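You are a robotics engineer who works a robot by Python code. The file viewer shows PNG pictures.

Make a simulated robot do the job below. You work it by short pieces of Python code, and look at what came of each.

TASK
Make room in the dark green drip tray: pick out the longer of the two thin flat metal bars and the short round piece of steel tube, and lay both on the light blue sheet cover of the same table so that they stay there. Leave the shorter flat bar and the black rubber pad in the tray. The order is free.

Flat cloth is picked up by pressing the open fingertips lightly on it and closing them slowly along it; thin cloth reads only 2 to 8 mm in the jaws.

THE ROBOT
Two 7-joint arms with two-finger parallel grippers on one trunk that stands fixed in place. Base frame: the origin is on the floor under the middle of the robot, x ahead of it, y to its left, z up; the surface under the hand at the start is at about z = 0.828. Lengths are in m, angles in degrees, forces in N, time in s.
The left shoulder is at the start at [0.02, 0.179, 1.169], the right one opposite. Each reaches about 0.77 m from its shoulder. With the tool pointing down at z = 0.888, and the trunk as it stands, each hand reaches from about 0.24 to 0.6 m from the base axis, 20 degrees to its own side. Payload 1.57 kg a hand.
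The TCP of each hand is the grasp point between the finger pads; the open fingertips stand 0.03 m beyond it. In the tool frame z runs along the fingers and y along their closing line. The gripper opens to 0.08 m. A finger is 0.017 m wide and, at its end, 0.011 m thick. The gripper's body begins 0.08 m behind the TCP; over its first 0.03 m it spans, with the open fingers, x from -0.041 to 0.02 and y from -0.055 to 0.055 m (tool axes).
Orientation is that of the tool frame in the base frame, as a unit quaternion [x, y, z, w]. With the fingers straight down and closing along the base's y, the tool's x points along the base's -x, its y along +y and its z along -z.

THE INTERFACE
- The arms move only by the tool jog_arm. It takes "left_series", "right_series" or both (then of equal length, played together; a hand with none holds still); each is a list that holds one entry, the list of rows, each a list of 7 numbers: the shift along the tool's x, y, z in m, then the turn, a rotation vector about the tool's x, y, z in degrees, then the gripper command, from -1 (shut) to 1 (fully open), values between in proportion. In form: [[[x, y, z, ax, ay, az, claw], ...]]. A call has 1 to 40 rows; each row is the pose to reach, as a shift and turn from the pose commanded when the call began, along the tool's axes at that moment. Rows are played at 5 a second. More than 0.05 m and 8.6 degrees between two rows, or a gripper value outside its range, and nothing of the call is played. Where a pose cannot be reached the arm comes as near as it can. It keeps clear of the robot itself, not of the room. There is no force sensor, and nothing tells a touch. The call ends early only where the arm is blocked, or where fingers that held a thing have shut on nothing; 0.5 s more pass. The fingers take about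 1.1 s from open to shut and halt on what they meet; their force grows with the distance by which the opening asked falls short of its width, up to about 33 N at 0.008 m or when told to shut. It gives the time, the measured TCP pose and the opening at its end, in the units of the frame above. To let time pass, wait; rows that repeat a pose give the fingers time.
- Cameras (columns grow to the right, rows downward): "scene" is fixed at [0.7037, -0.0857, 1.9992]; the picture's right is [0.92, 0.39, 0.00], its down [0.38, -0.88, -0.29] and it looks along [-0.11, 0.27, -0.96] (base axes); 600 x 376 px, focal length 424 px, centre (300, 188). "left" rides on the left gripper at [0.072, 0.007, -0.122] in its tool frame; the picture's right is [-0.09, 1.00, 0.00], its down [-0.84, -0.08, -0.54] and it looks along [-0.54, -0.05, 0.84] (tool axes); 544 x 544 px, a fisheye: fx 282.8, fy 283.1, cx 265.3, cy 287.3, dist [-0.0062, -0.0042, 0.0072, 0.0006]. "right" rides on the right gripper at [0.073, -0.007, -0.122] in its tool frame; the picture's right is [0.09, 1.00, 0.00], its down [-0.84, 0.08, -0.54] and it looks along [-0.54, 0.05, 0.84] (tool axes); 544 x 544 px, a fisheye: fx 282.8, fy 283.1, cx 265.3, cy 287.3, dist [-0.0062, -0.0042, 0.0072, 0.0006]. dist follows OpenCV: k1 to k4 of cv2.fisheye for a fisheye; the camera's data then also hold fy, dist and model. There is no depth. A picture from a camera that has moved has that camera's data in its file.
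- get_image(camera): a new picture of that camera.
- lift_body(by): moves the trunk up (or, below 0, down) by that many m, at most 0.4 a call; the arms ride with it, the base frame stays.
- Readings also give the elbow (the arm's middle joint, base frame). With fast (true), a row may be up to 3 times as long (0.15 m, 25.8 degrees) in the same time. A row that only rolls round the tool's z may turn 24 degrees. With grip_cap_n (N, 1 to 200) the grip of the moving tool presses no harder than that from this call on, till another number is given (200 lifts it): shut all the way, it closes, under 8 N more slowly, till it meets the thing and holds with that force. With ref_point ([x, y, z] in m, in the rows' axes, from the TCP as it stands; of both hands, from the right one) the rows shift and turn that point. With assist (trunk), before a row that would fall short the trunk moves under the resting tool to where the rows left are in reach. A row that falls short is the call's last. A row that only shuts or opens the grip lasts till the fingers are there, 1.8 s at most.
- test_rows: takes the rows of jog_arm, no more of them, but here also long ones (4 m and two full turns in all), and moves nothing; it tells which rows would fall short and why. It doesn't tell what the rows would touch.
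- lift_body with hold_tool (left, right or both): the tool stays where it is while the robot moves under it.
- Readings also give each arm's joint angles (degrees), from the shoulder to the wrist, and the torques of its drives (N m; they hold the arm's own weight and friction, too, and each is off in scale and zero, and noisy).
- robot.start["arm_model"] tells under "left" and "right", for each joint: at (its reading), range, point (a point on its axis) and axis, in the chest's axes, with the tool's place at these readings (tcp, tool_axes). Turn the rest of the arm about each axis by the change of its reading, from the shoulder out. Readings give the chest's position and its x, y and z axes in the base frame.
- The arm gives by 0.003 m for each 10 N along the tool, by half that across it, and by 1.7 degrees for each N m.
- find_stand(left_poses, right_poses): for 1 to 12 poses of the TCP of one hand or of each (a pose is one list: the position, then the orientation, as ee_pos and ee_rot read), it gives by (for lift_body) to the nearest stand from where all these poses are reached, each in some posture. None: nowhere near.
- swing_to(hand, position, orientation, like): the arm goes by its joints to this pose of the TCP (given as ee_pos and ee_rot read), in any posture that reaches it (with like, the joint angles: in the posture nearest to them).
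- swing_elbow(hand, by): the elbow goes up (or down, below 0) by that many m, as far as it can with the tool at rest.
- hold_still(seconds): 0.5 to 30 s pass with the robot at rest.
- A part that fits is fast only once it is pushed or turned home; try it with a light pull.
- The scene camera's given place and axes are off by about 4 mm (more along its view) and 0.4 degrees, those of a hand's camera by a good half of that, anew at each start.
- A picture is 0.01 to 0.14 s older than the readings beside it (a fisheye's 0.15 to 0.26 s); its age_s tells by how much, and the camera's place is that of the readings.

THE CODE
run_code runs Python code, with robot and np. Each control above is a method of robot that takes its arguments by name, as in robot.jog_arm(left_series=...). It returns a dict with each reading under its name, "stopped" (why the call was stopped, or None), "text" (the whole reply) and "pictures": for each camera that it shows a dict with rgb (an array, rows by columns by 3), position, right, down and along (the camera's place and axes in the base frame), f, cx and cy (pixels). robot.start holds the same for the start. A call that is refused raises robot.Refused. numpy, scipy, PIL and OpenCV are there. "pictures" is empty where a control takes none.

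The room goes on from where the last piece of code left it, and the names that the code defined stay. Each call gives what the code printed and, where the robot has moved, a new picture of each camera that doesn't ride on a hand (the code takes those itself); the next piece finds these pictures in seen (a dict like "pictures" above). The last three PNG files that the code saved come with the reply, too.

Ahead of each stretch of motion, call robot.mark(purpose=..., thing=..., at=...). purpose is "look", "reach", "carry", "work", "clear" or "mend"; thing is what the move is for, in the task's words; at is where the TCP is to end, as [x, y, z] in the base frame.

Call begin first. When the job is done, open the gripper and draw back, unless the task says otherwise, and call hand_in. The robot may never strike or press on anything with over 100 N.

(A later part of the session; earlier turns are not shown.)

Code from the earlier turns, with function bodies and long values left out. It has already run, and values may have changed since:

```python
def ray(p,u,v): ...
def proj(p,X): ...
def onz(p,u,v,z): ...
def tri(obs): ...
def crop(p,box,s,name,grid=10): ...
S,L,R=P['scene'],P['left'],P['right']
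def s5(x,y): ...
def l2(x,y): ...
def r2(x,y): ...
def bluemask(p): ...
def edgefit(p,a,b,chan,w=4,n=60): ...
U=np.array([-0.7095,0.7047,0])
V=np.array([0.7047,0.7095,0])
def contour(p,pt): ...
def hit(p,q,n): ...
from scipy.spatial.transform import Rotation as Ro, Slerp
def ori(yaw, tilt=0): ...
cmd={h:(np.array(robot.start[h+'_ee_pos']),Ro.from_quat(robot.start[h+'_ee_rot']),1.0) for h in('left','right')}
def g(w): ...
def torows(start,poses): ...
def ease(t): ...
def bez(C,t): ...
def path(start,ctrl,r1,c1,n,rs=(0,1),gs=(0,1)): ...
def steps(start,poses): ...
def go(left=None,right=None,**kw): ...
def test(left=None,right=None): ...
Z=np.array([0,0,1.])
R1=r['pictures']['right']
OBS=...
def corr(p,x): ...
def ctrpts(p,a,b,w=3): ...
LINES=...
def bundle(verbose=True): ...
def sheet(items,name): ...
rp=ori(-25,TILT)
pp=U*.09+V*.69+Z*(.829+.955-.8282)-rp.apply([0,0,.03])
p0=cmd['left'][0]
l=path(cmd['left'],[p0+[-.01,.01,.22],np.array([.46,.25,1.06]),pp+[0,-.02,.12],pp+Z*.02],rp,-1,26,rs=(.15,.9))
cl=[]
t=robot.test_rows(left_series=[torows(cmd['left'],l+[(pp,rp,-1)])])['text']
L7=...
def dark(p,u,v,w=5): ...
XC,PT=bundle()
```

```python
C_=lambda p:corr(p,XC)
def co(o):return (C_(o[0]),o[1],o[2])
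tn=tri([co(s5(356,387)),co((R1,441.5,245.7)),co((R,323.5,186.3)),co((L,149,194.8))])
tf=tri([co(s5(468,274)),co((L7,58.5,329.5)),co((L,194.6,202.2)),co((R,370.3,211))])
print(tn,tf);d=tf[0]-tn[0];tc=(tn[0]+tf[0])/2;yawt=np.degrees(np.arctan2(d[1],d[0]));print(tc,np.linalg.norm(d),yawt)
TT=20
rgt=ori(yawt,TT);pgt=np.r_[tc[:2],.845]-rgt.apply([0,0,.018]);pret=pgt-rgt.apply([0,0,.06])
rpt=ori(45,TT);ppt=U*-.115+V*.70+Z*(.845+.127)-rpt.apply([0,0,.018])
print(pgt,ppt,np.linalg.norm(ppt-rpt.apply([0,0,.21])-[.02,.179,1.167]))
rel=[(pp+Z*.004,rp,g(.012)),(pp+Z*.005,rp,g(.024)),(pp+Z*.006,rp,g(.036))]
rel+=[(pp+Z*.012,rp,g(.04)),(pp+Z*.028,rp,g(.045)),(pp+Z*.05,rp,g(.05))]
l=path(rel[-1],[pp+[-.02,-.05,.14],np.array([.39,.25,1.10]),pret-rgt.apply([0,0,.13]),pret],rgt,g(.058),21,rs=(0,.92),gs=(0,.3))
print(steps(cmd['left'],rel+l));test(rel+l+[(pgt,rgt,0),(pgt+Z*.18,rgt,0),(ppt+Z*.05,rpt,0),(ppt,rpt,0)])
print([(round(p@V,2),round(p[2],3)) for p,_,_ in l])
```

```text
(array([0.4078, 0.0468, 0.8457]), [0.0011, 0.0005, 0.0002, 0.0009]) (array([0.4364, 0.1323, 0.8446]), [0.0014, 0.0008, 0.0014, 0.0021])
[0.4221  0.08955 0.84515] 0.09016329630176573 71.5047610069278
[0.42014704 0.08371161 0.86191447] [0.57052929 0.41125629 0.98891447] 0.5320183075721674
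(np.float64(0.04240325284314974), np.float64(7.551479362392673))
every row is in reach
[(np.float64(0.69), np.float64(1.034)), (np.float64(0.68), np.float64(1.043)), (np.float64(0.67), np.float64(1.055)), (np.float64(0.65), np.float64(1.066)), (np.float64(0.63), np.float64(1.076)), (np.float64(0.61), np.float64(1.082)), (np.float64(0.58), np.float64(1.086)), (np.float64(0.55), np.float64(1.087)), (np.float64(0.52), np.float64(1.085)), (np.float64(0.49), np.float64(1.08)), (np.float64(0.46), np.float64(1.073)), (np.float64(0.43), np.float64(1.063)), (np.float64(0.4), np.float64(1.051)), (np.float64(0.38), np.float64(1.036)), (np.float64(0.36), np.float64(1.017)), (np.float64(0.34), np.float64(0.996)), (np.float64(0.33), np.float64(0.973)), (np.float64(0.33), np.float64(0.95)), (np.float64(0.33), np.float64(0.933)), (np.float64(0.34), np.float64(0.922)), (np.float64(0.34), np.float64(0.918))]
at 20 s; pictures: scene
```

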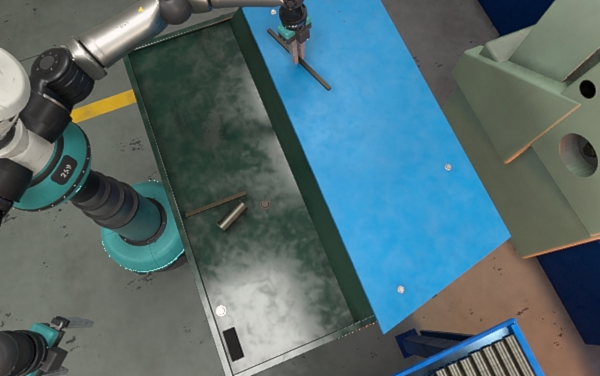

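```python
robot.mark(purpose='clear',thing='the longer thin flat metal bar',at=[float(x) for x in pp+Z*.05])
rel=[(pp+Z*.004,rp,-1),(pp+Z*.004,rp,g(.036)),(pp+Z*.012,rp,g(.042)),(pp+Z*.032,rp,g(.048)),(pp+Z*.05,rp,g(.054))]
rb=go(rel)
if not rb['stopped']:
    robot.mark(purpose='reach',thing='the short round piece of steel tube',at=[float(x) for x in pgt])
    l=path(cmd['left'],[pp+[-.02,-.05,.12],np.array([.39,.25,1.10]),pret-rgt.apply([0,0,.13]),pret],rgt,g(.058),21,rs=(0,.92),gs=(0,.04))
    rb=go(l)
    L8=robot.get_image(camera='left')['pictures']['left'];L8['cam']='L'
    crop(L8,(0,0,544,544),2,'l.png',40)
    crop(L8,(180,110,350,290),6,'s.png',10)
```

```text
clock: 22.1
left_ee_pos: [0.4188, 0.5526, 1.0315]
left_ee_rot: [0.216, 0.975, -0.01, 0.045]
left_opening: 0.0539
left_joint angles: [107.3, 63.3, -104.5, 40.1, 98.2, -93.2, -48.6]
left_joint torques: [9.97, -3.18, 3.39, 0.19, -0.01, -0.12, 0.14]
left_elbow: [0.1698, 0.4256, 1.2068]
right_ee_pos: [0.3287, -0.2994, 1.1595]
right_ee_rot: [-0.001, 1.0, -0.001, 0.0]
right_opening: 0.0799
right_joint angles: [127.1, 67.7, -95.1, 104.3, -68.0, 114.4, -139.3]
right_joint torques: [7.51, -5.41, 6.43, -3.28, 0.1, -0.05, 0.11]
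right_elbow: [0.1308, -0.4388, 1.2458]
left joints allow a turn about the tool's z of: [120.0, -220.0]
trunk travel left (down, up): [-0.222, 0.348]
chest position: [-0.0002, 0.0001, 1.1687]
chest axes: [[1.0, 0.0, 0.0001], [0.0, 1.0, 0.0], [-0.0001, 0.0, 1.0]]
left err [-0.0012 -0.0015  0.0003] [-0.12 -0.26  0.02]
right err [-0.0013  0.0006 -0.0005] [0. 0. 0.]
clock: 26.6
left_ee_pos: [0.4121, 0.0638, 0.9185]
left_ee_rot: [-0.576, 0.798, 0.102, 0.142]
left_opening: 0.0578
left_joint angles: [100.8, 15.8, -113.8, 96.2, 88.2, -85.7, 150.5]
left_joint torques: [13.47, 0.2, 4.76, -0.55, -0.23, -0.35, 0.13]
left_elbow: [0.3031, 0.2356, 1.2131]
right_ee_pos: [0.3289, -0.2994, 1.1595]
right_ee_rot: [-0.001, 1.0, -0.001, 0.0]
right_opening: 0.0799
right_joint angles: [127.1, 67.6, -95.1, 104.2, -67.9, 114.5, -139.3]
right_joint torques: [7.12, -5.0, 6.54, -3.05, 0.09, -0.1, 0.04]
right_elbow: [0.1308, -0.4388, 1.2458]
left joints allow a turn about the tool's z of: [320.0, -20.0]
trunk travel left (down, up): [-0.222, 0.348]
chest position: [-0.0006, -0.0003, 1.1694]
chest axes: [[1.0, 0.0, -0.0001], [0.0, 1.0, 0.0], [0.0001, 0.0, 1.0]]
left err [-0.0015 -0.0005  0.0002] [ 0.13 -0.09  0.13]
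right err [-0.0011  0.0006 -0.0005] [0. 0. 0.]
at 27 s; pictures: scene, l.png, s.png
```

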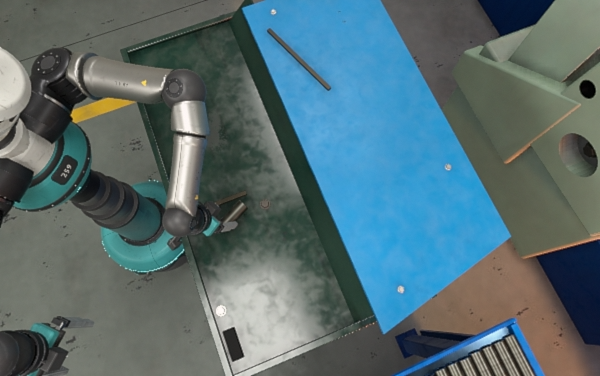

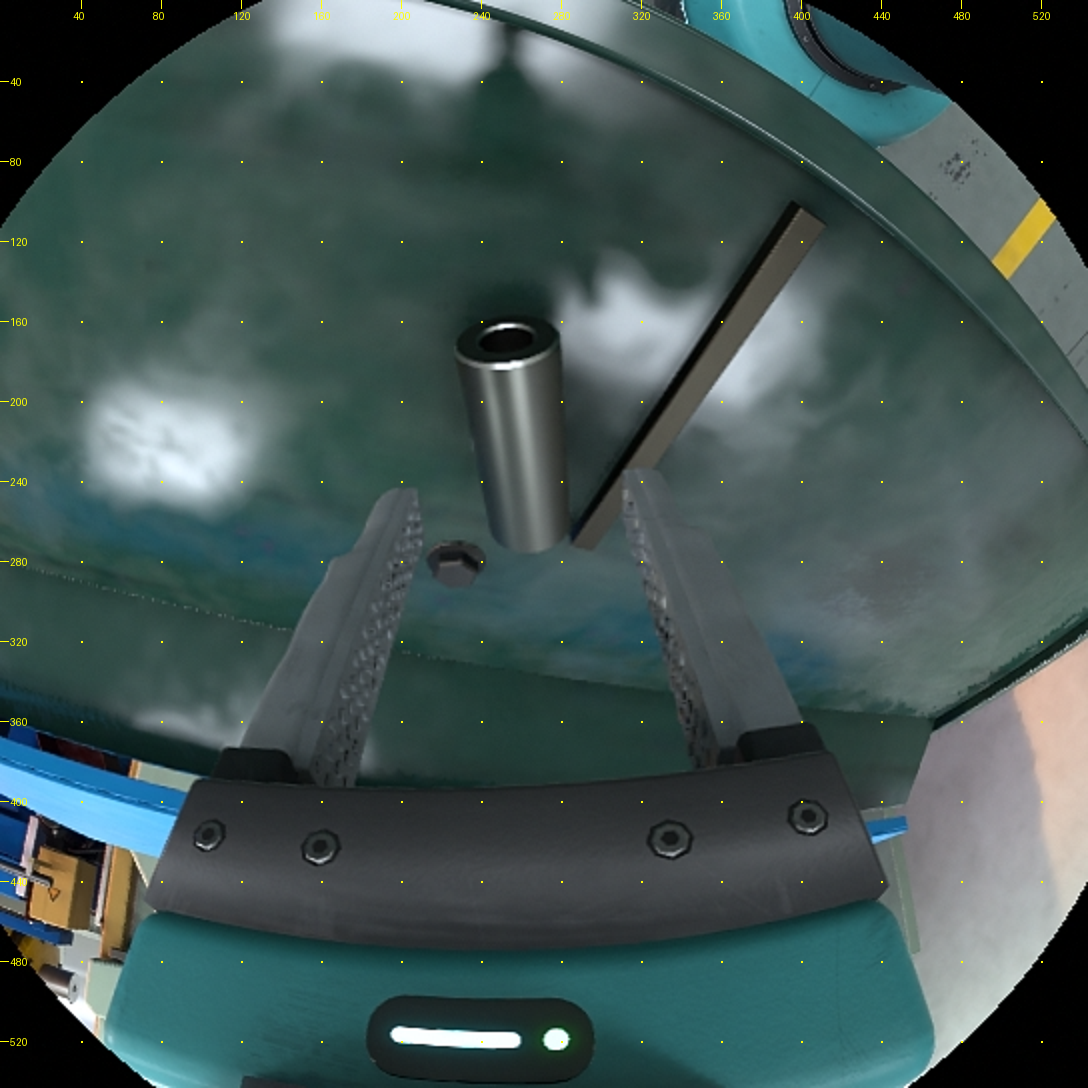

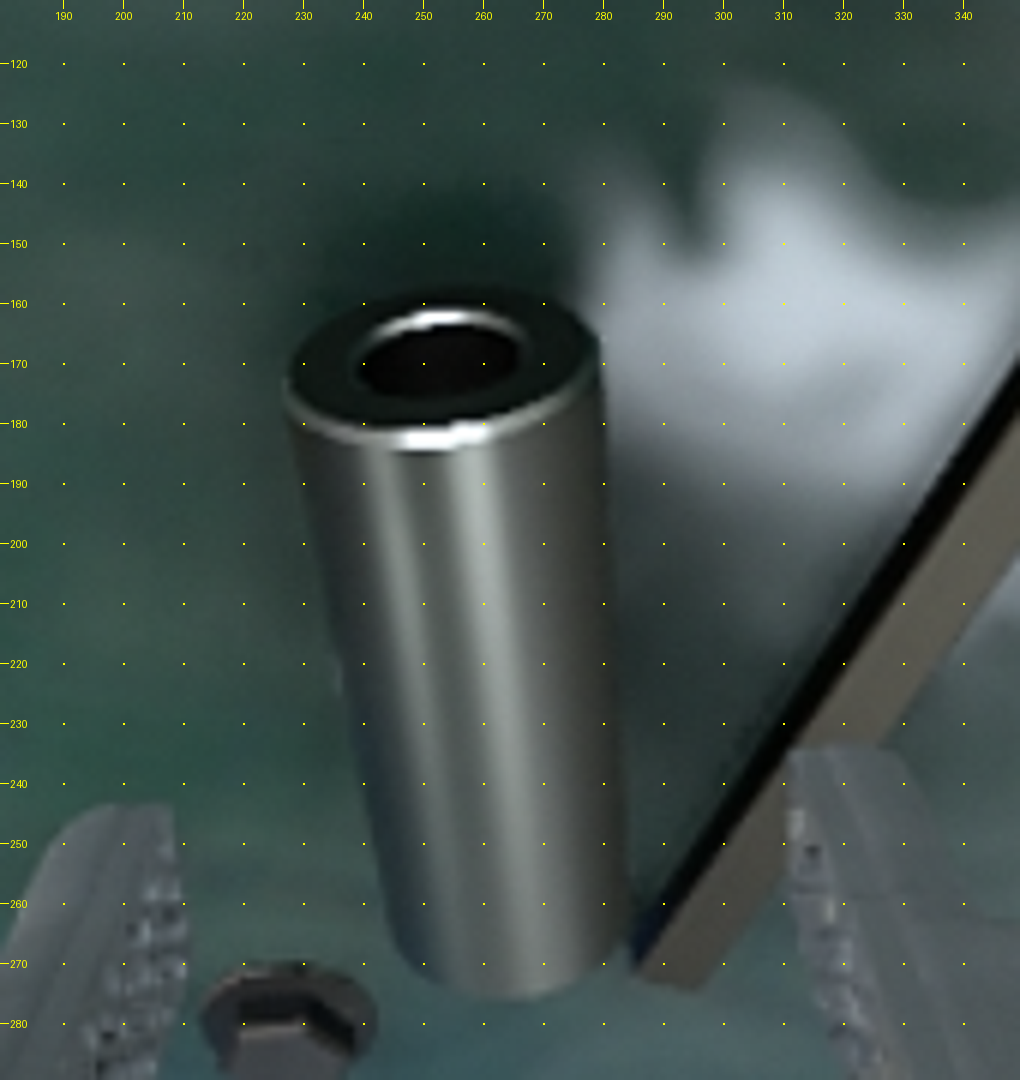

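```python
pe=np.array(rb['left_ee_pos']);re=Ro.from_quat(rb['left_ee_rot'])
c8=C_(L8)
print('finger mid pred',proj(c8,pe+re.apply([.0085,0,.03])),'seen',(207.5+310.7)/2,(243.5+234.3)/2)
for z in(.8435,.845,.8465):
    a=onz(c8,252.8,168.8,z);b=onz(c8,264.2,261.5,z)
    print(z,a,b,(a+b)/2,np.linalg.norm(a-b),np.degrees(np.arctan2(*(b-a)[1::-1])),np.linalg.norm(onz(c8,227,173,z)-onz(c8,279.5,168,z)))
a=onz(c8,251.5,182,.861);b=onz(c8,265,275.3,.861);print(a,b,(a+b)/2)
s0=onz(c8,286,271,.834);s1=onz(c8,397,102,.834)
n=np.cross(Z,(s0-s1)/np.linalg.norm(s0-s1))
for x_ in(.0085,-.0085):
    q=pgt+rgt.apply([x_,.029+.012,.03]);print(q,(s1-q)@n)
```

```text
finger mid pred [260.44336459 238.28894486] seen 259.1 238.9
0.8435 [0.40822648 0.04524479 0.8435    ] [0.43664725 0.12971433 0.8435    ] [0.42243687 0.08747956 0.8435    ] 0.08912262787840643 71.40388120540233 0.03385797429980351
0.845 [0.40787611 0.04449734 0.845     ] [0.43603438 0.12818668 0.845     ] [0.42195524 0.08634201 0.845     ] 0.08829945898181836 71.40388120540233 0.033545249776205474
0.8465 [0.40752574 0.04374989 0.8465    ] [0.4354215  0.12665904 0.8465    ] [0.42147362 0.08520446 0.8465    ] 0.08747629008523018 71.40388120540231 0.03323252525260745
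[0.40861195 0.04444588 0.861     ] [0.43542224 0.12728412 0.861     ] [0.42201709 0.085865   0.861     ]
[0.38198582 0.09887368 0.83081652] 0.010282820018388464
[0.38705343 0.11402336 0.83663086] 0.0033756532841803617
at 27 s; pictures: none, as the robot has not moved
```

```python
rgt=ori(71.4,TT);pgt=np.array([.4222,.0870,.845])-rgt.apply([0,0,.0175])
robot.mark(purpose='reach',thing='the short round piece of steel tube',at=[float(x) for x in pgt])
rb=go(path(cmd['left'],[pgt],rgt,g(.05),6,gs=(0,.4))+[(pgt,rgt,-1)])
ZG=rb['left_ee_pos'][2]
L9=robot.get_image(camera='left')['pictures']['left'];L9['cam']='L'
crop(L9,(0,0,544,544),2,'l.png',40)
```

```text
clock: 28.8
left_ee_pos: [0.4207, 0.0811, 0.8613]
left_ee_rot: [-0.576, 0.798, 0.102, 0.142]
left_opening: 0.0348
left_joint angles: [95.1, 16.1, -118.6, 93.0, 82.8, -79.7, 149.9]
left_joint torques: [13.42, 0.18, 4.48, -0.24, -0.15, -0.33, 0.17]
left_elbow: [0.3063, 0.2367, 1.1817]
right_ee_pos: [0.3288, -0.2994, 1.1595]
right_ee_rot: [-0.001, 1.0, -0.001, 0.0]
right_opening: 0.0799
right_joint angles: [127.1, 67.6, -95.1, 104.2, -68.0, 114.4, -139.3]
right_joint torques: [7.32, -5.17, 6.27, -2.9, 0.1, -0.03, 0.11]
right_elbow: [0.1308, -0.4388, 1.2458]
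left joints allow a turn about the tool's z of: [320.0, -20.0]
trunk travel left (down, up): [-0.222, 0.348]
chest position: [-0.0007, -0.0003, 1.1695]
chest axes: [[1.0, 0.0, 0.0], [0.0, 1.0, 0.0], [0.0, 0.0, 1.0]]
left err [ 0.0004 -0.0002 -0.0001] [ 0.12 -0.09  0.24]
right err [-0.0012  0.0006 -0.0005] [0. 0. 0.]
at 29 s; pictures: scene, l.png
```

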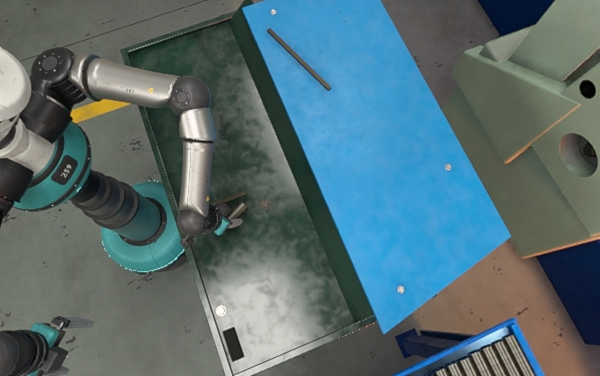

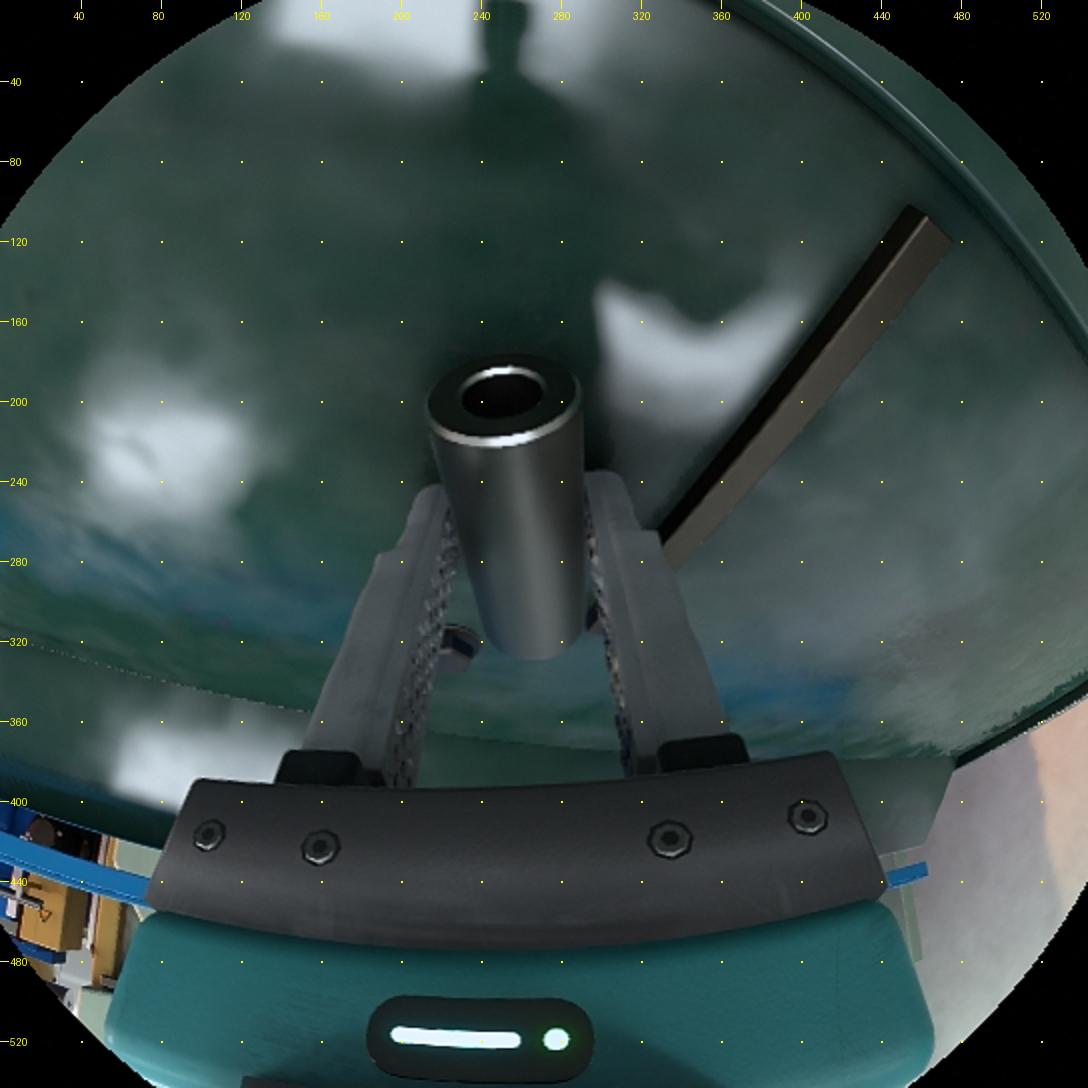

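```python
rpt=ori(45,TT);ppt=U*-.115+V*.705-rpt.apply([0,0,.0175]);ppt[2]=ZG+.1269
p0=cmd['left'][0]
l=path(cmd['left'],[p0+[0,0,.20],np.array([.46,.20,1.07]),ppt+[-.01,-.02,.11],ppt+Z*.015],rpt,-1,22,rs=(.2,.9))
print(steps(cmd['left'],l),[(float(round(p@V,2)),float(round(p[2],3))) for p,_,_ in l])
t=robot.test_rows(left_series=[torows(cmd['left'],l+[(ppt,rpt,-1)])])['text'];print(t)
if 'every row is in reach' in t:
    robot.mark(purpose='carry',thing='the short round piece of steel tube',at=[float(x) for x in ppt])
    rb=go(l)
    L10=robot.get_image(camera='left')['pictures']['left'];L10['cam']='L'
    crop(L10,(0,0,544,544),2,'l.png',40)
```

```text
(np.float64(0.03491650320965494), np.float64(2.560875117461384)) [(0.35, 0.865), (0.35, 0.873), (0.35, 0.887), (0.36, 0.906), (0.36, 0.929), (0.37, 0.954), (0.38, 0.98), (0.4, 1.004), (0.42, 1.025), (0.45, 1.041), (0.48, 1.053), (0.51, 1.06), (0.54, 1.064), (0.57, 1.065), (0.6, 1.063), (0.63, 1.058), (0.66, 1.05), (0.67, 1.039), (0.69, 1.026), (0.7, 1.014), (0.7, 1.006), (0.7, 1.003)]
every row is in reach
clock: 33.5
left_ee_pos: [0.5745, 0.4151, 1.0023]
left_ee_rot: [-0.377, 0.91, 0.066, 0.16]
left_opening: 0.0348
left_joint angles: [101.7, 41.5, -110.3, 46.7, 89.5, -74.1, 50.8]
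left_joint torques: [16.82, -1.99, 4.84, -1.99, -0.5, 0.39, 0.12]
left_elbow: [0.2517, 0.3536, 1.2099]
right_ee_pos: [0.3308, -0.3006, 1.16]
right_ee_rot: [-0.001, 1.0, -0.001, 0.0]
right_opening: 0.0799
right_joint angles: [127.1, 67.7, -95.1, 104.3, -68.0, 114.4, -139.3]
right_joint torques: [7.22, -5.54, 6.38, -3.55, 0.09, -0.11, 0.05]
right_elbow: [0.1308, -0.4388, 1.2458]
left joints allow a turn about the tool's z of: [220.0, -120.0]
trunk travel left (down, up): [-0.222, 0.348]
chest position: [-0.0003, 0.0, 1.1696]
chest axes: [[1.0, 0.0, -0.0004], [0.0, 1.0, -0.0003], [0.0004, 0.0003, 1.0]]
left err [ 0.0003  0.0002 -0.0009] [-0.07  0.03  0.  ]
right err [ 0.0008 -0.0006  0.    ] [0. 0. 0.]
at 34 s; pictures: scene, l.png
```

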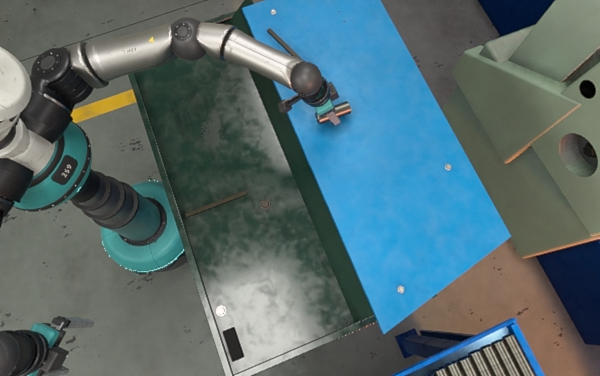

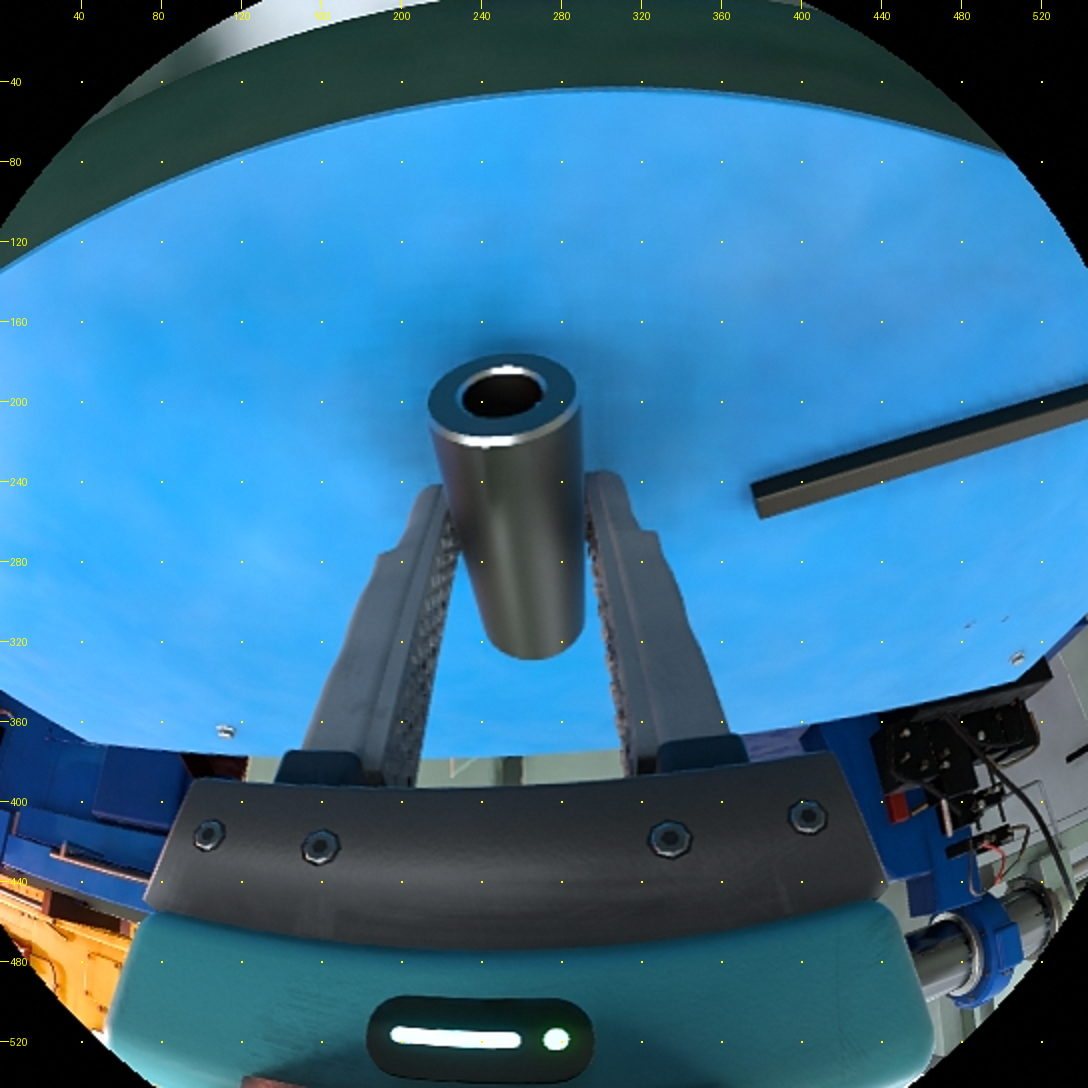

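```python
pd=ppt-Z*.001
rb=go(path(cmd['left'],[pd],rpt,-1,5))
```

```text
clock: 34.8
left_ee_pos: [0.5733, 0.4158, 0.9891]
left_ee_rot: [-0.376, 0.91, 0.067, 0.16]
left_opening: 0.0348
left_joint angles: [100.0, 41.6, -110.0, 46.9, 89.0, -72.6, 51.3]
left_joint torques: [15.43, -0.95, 3.99, -0.89, -0.19, 0.13, 0.18]
left_elbow: [0.2496, 0.3534, 1.2015]
right_ee_pos: [0.3305, -0.3007, 1.1601]
right_ee_rot: [-0.001, 1.0, -0.001, 0.0]
right_opening: 0.0799
right_joint angles: [127.1, 67.7, -95.1, 104.3, -68.0, 114.4, -139.3]
right_joint torques: [6.93, -4.87, 6.33, -3.15, 0.1, -0.1, 0.08]
right_elbow: [0.1308, -0.4388, 1.2458]
left joints allow a turn about the tool's z of: [220.0, -120.0]
trunk travel left (down, up): [-0.222, 0.348]
chest position: [-0.0006, -0.0002, 1.1697]
chest axes: [[1.0, 0.0, -0.0001], [0.0, 1.0, -0.0001], [0.0001, 0.0001, 1.0]]
left err [-0.0009  0.0009  0.0019] [ 0.05  0.08 -0.08]
right err [ 0.0005 -0.0007  0.0001] [0. 0. 0.]
at 35 s; pictures: scene
```

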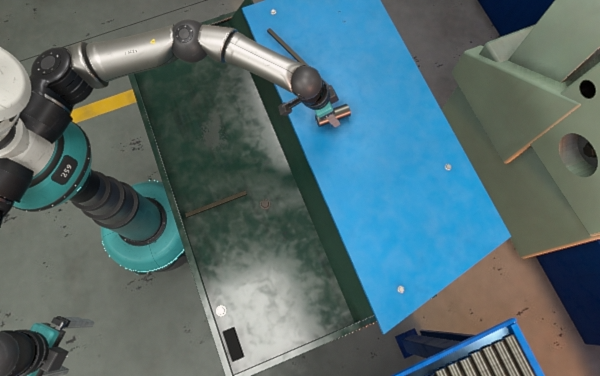

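```python
pend=np.array([0.50,0.34,1.13])
robot.mark(purpose='clear',thing='the short round piece of steel tube',at=[float(x) for x in pend])
rb=go([(pd,rpt,g(w)) for w in(.028,.0315,.035,.0385,.044,.052)])
L11=robot.get_image(camera='left')['pictures']['left']
import time;time.sleep(.8)
L12=robot.get_image(camera='left')['pictures']['left']
sheet([(L11,(160,150,360,350),3,20),(L12,(160,150,360,350),3,20)],'l.png')
```

```text
clock: 36.8
left_ee_pos: [0.5739, 0.4142, 0.9873]
left_ee_rot: [-0.378, 0.909, 0.066, 0.162]
left_opening: 0.0518
left_joint angles: [100.0, 41.9, -110.0, 47.5, 88.9, -72.3, 51.7]
left_joint torques: [14.59, -1.18, 3.43, -1.19, -0.21, 0.02, 0.15]
left_elbow: [0.2536, 0.3547, 1.201]
right_ee_pos: [0.3304, -0.3008, 1.1601]
right_ee_rot: [-0.001, 1.0, -0.001, 0.0]
right_opening: 0.0799
right_joint angles: [127.1, 67.7, -95.1, 104.3, -68.0, 114.4, -139.3]
right_joint torques: [7.59, -4.84, 5.83, -2.92, 0.09, -0.08, 0.13]
right_elbow: [0.1308, -0.4388, 1.2458]
left joints allow a turn about the tool's z of: [220.0, -120.0]
trunk travel left (down, up): [-0.222, 0.348]
chest position: [-0.0007, -0.0003, 1.1697]
chest axes: [[1.0, 0.0, 0.0], [0.0, 1.0, 0.0], [0.0, 0.0, 1.0]]
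left err [-0.0003 -0.0007  0.0001] [ 0.01 -0.21  0.13]
right err [ 0.0004 -0.0008  0.0001] [0. 0. 0.]
at 37 s; pictures: scene, l.png
```

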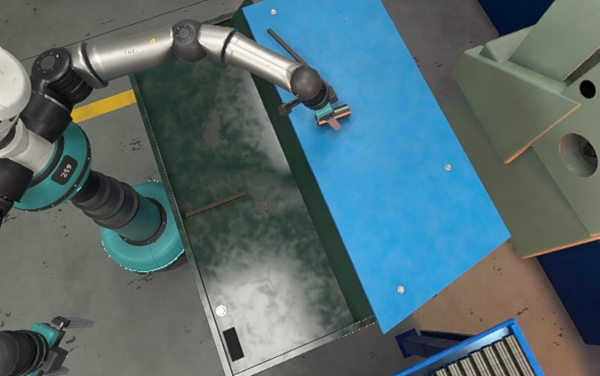

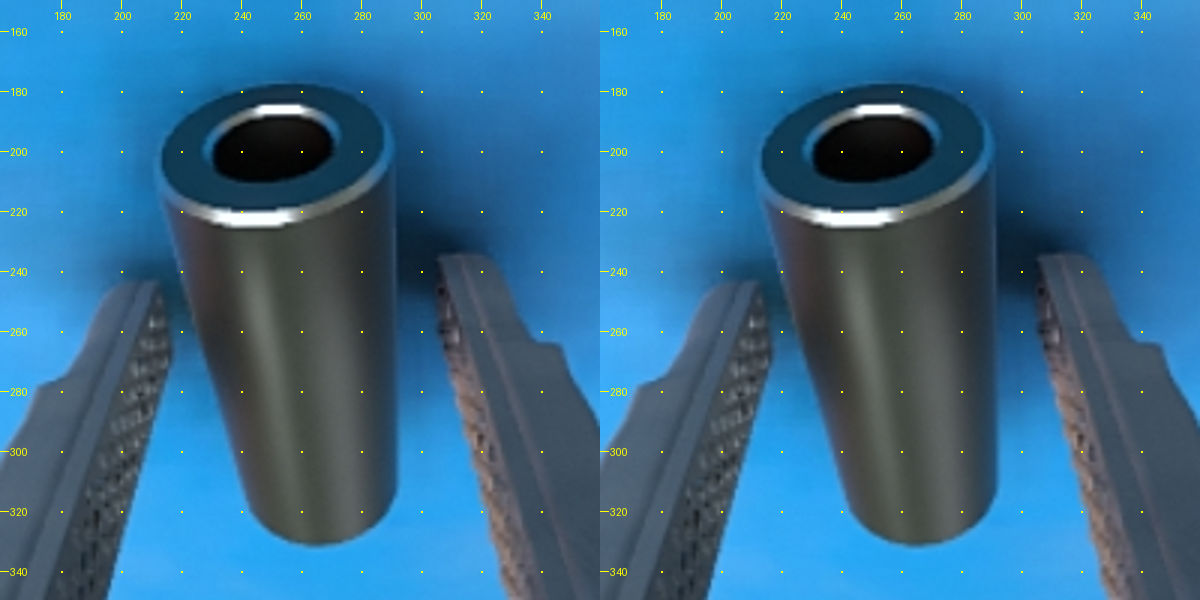

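```python
pend=pd-V*.13+Z*.14
robot.mark(purpose='clear',thing='the short round piece of steel tube',at=[float(x) for x in pend])
rb=go(path(cmd['left'],[pd-rpt.apply([0,0,.11]),pend],rpt,1,9,gs=(0,.5)))
La=robot.get_image(camera='left')['pictures']['left'];La['cam']='L'
time.sleep(1.5)
Lb=robot.get_image(camera='left')['pictures']['left'];Lb['cam']='L'
Sf=robot.get_image(camera='scene')['pictures']['scene']
Rf=robot.get_image(camera='right')['pictures']['right']
print('tube expected at px',proj(C_(Lb),U*-.115+V*.705+Z*.9725))
crop(Lb,(0,0,544,544),2,'l.png',40)
sheet([(S,(160,0,400,376),3,20),(Sf,(160,0,400,376),3,20)],'s.png')
sheet([(R1,(260,170,500,340),3,20),(Rf,(260,170,500,340),3,20)],'r.png')
```

```text
clock: 39.1
left_ee_pos: [0.4819, 0.323, 1.1287]
left_ee_rot: [-0.376, 0.91, 0.066, 0.16]
left_opening: 0.0803
left_joint angles: [124.7, 51.1, -111.0, 85.5, 91.0, -93.5, 74.8]
left_joint torques: [11.11, -2.88, 4.93, -1.34, -0.35, -0.06, 0.15]
left_elbow: [0.1923, 0.3887, 1.2754]
right_ee_pos: [0.3303, -0.3009, 1.16]
right_ee_rot: [-0.001, 1.0, -0.001, 0.0]
right_opening: 0.0799
right_joint angles: [127.0, 67.7, -95.1, 104.3, -68.0, 114.4, -139.3]
right_joint torques: [7.65, -5.55, 6.33, -2.92, 0.12, -0.06, 0.08]
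right_elbow: [0.1308, -0.4388, 1.2458]
left joints allow a turn about the tool's z of: [240.0, -90.0]
trunk travel left (down, up): [-0.222, 0.348]
chest position: [-0.0008, -0.0003, 1.1698]
chest axes: [[1.0, 0.0, 0.0001], [0.0, 1.0, 0.0], [-0.0001, 0.0, 1.0]]
left err [-0.0007  0.0003  0.0015] [-0.05  0.03 -0.1 ]
right err [ 0.0003 -0.0009  0.    ] [0. 0. 0.]
tube expected at px [268.28209291 249.32338918]
at 39 s; pictures: scene, l.png, s.png, r.png
```

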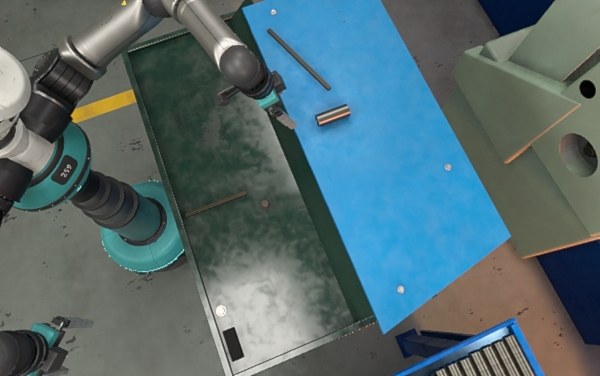

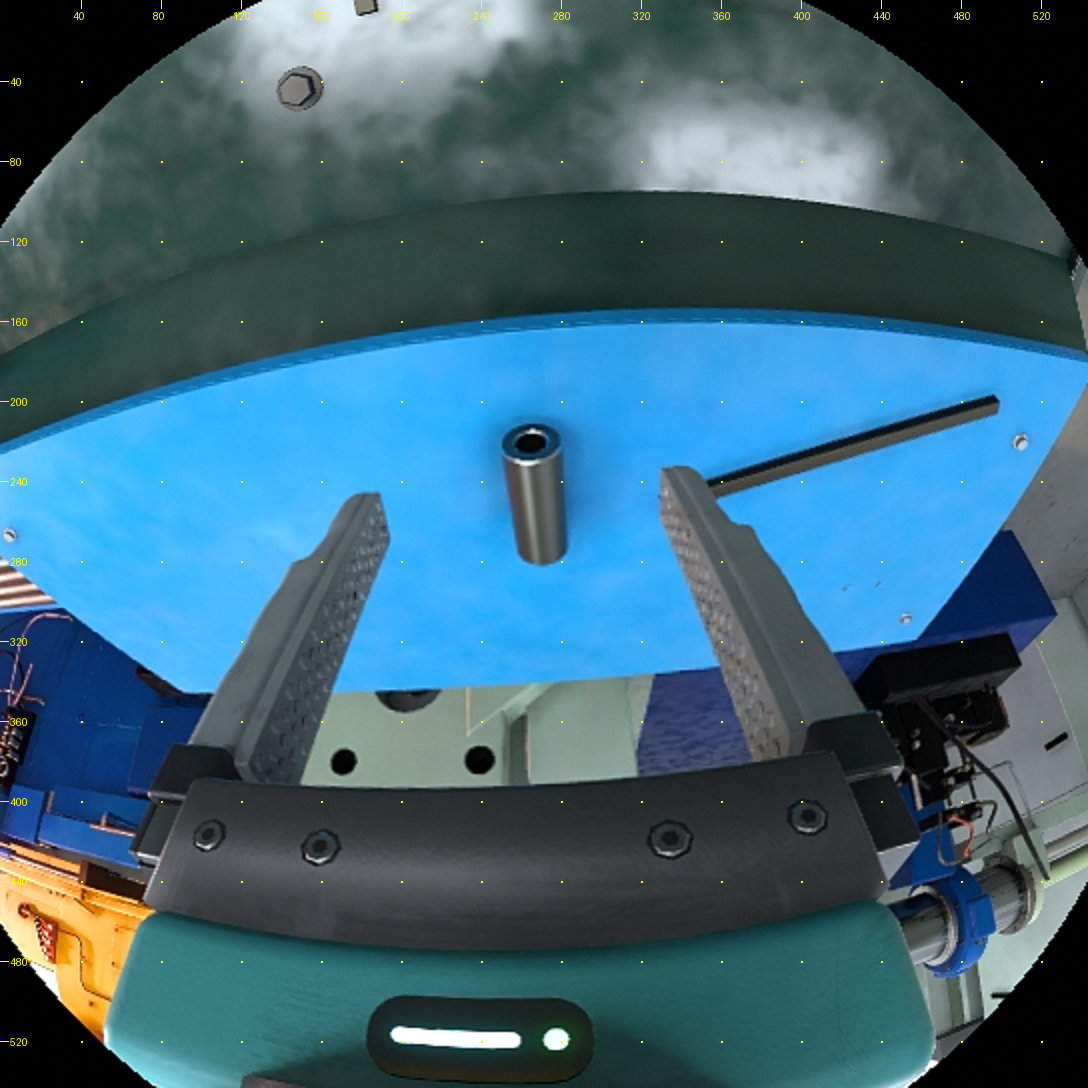

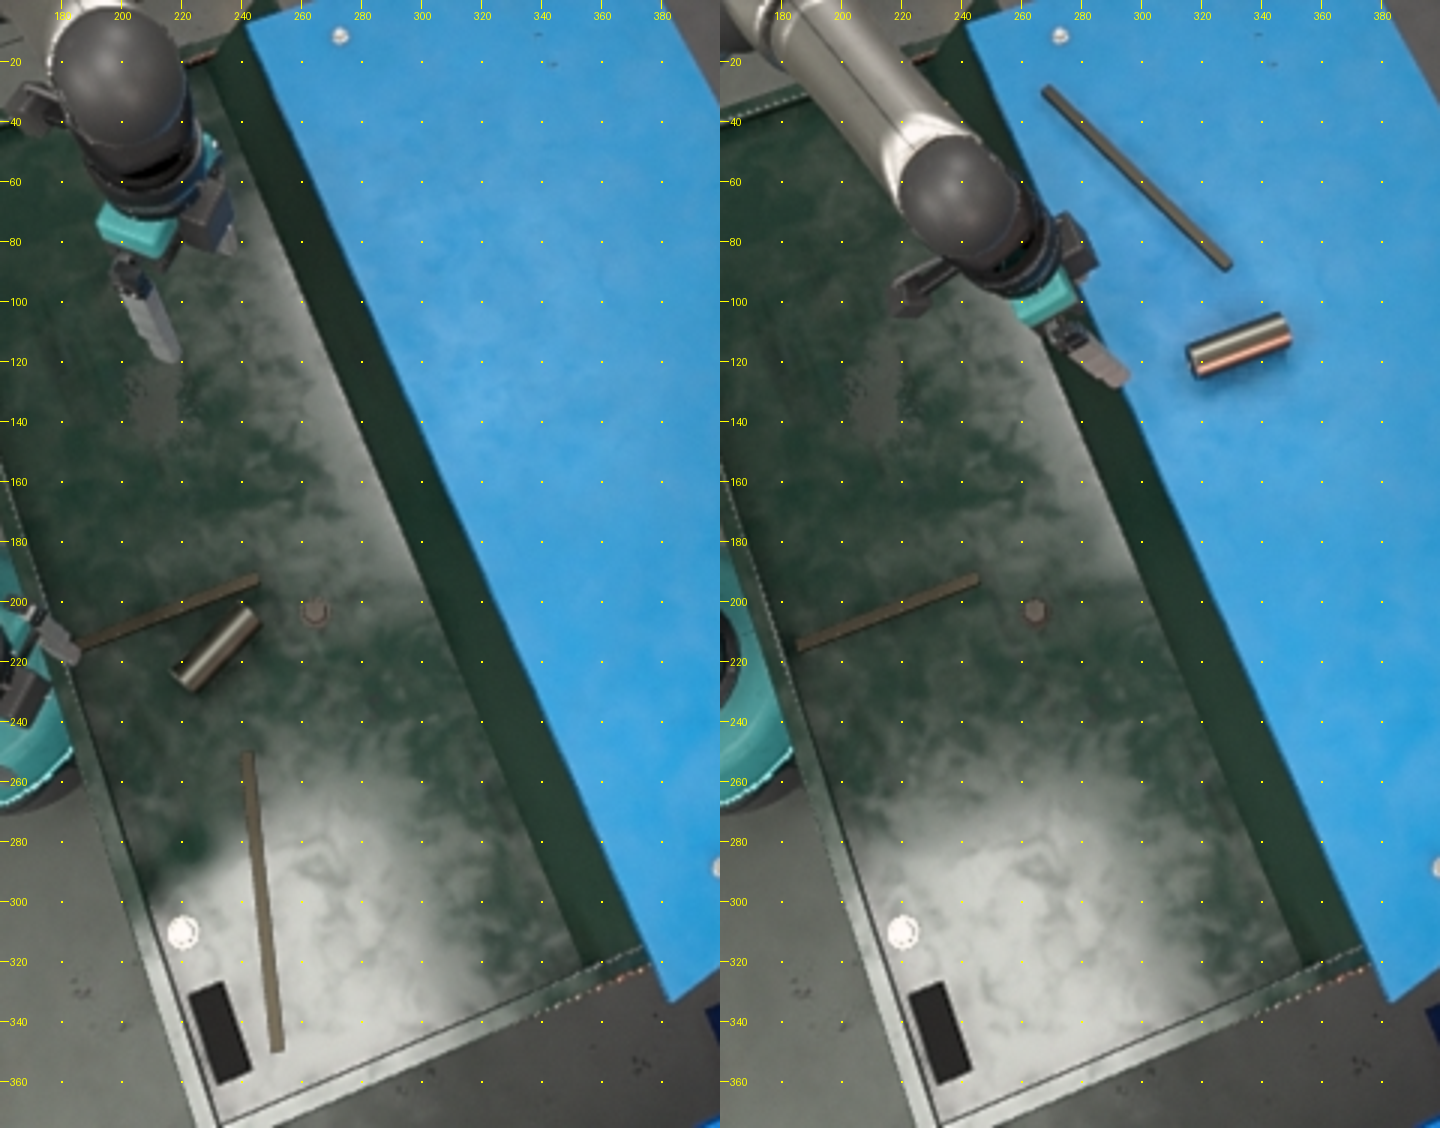

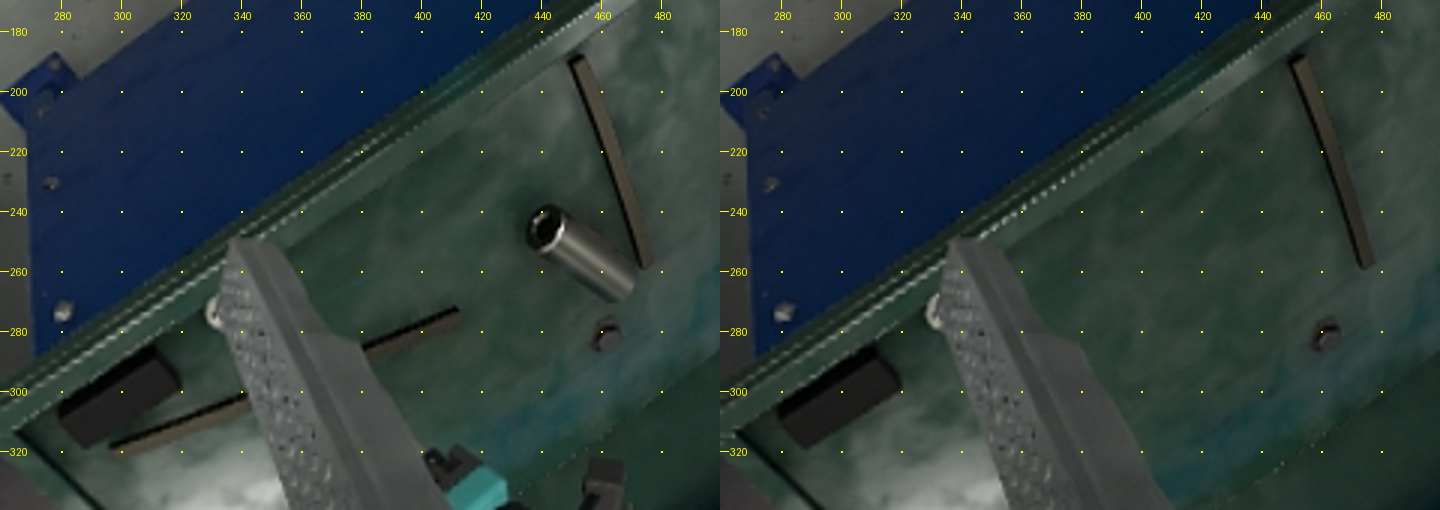

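Request:
hand_in()

```text
Handed in.
```

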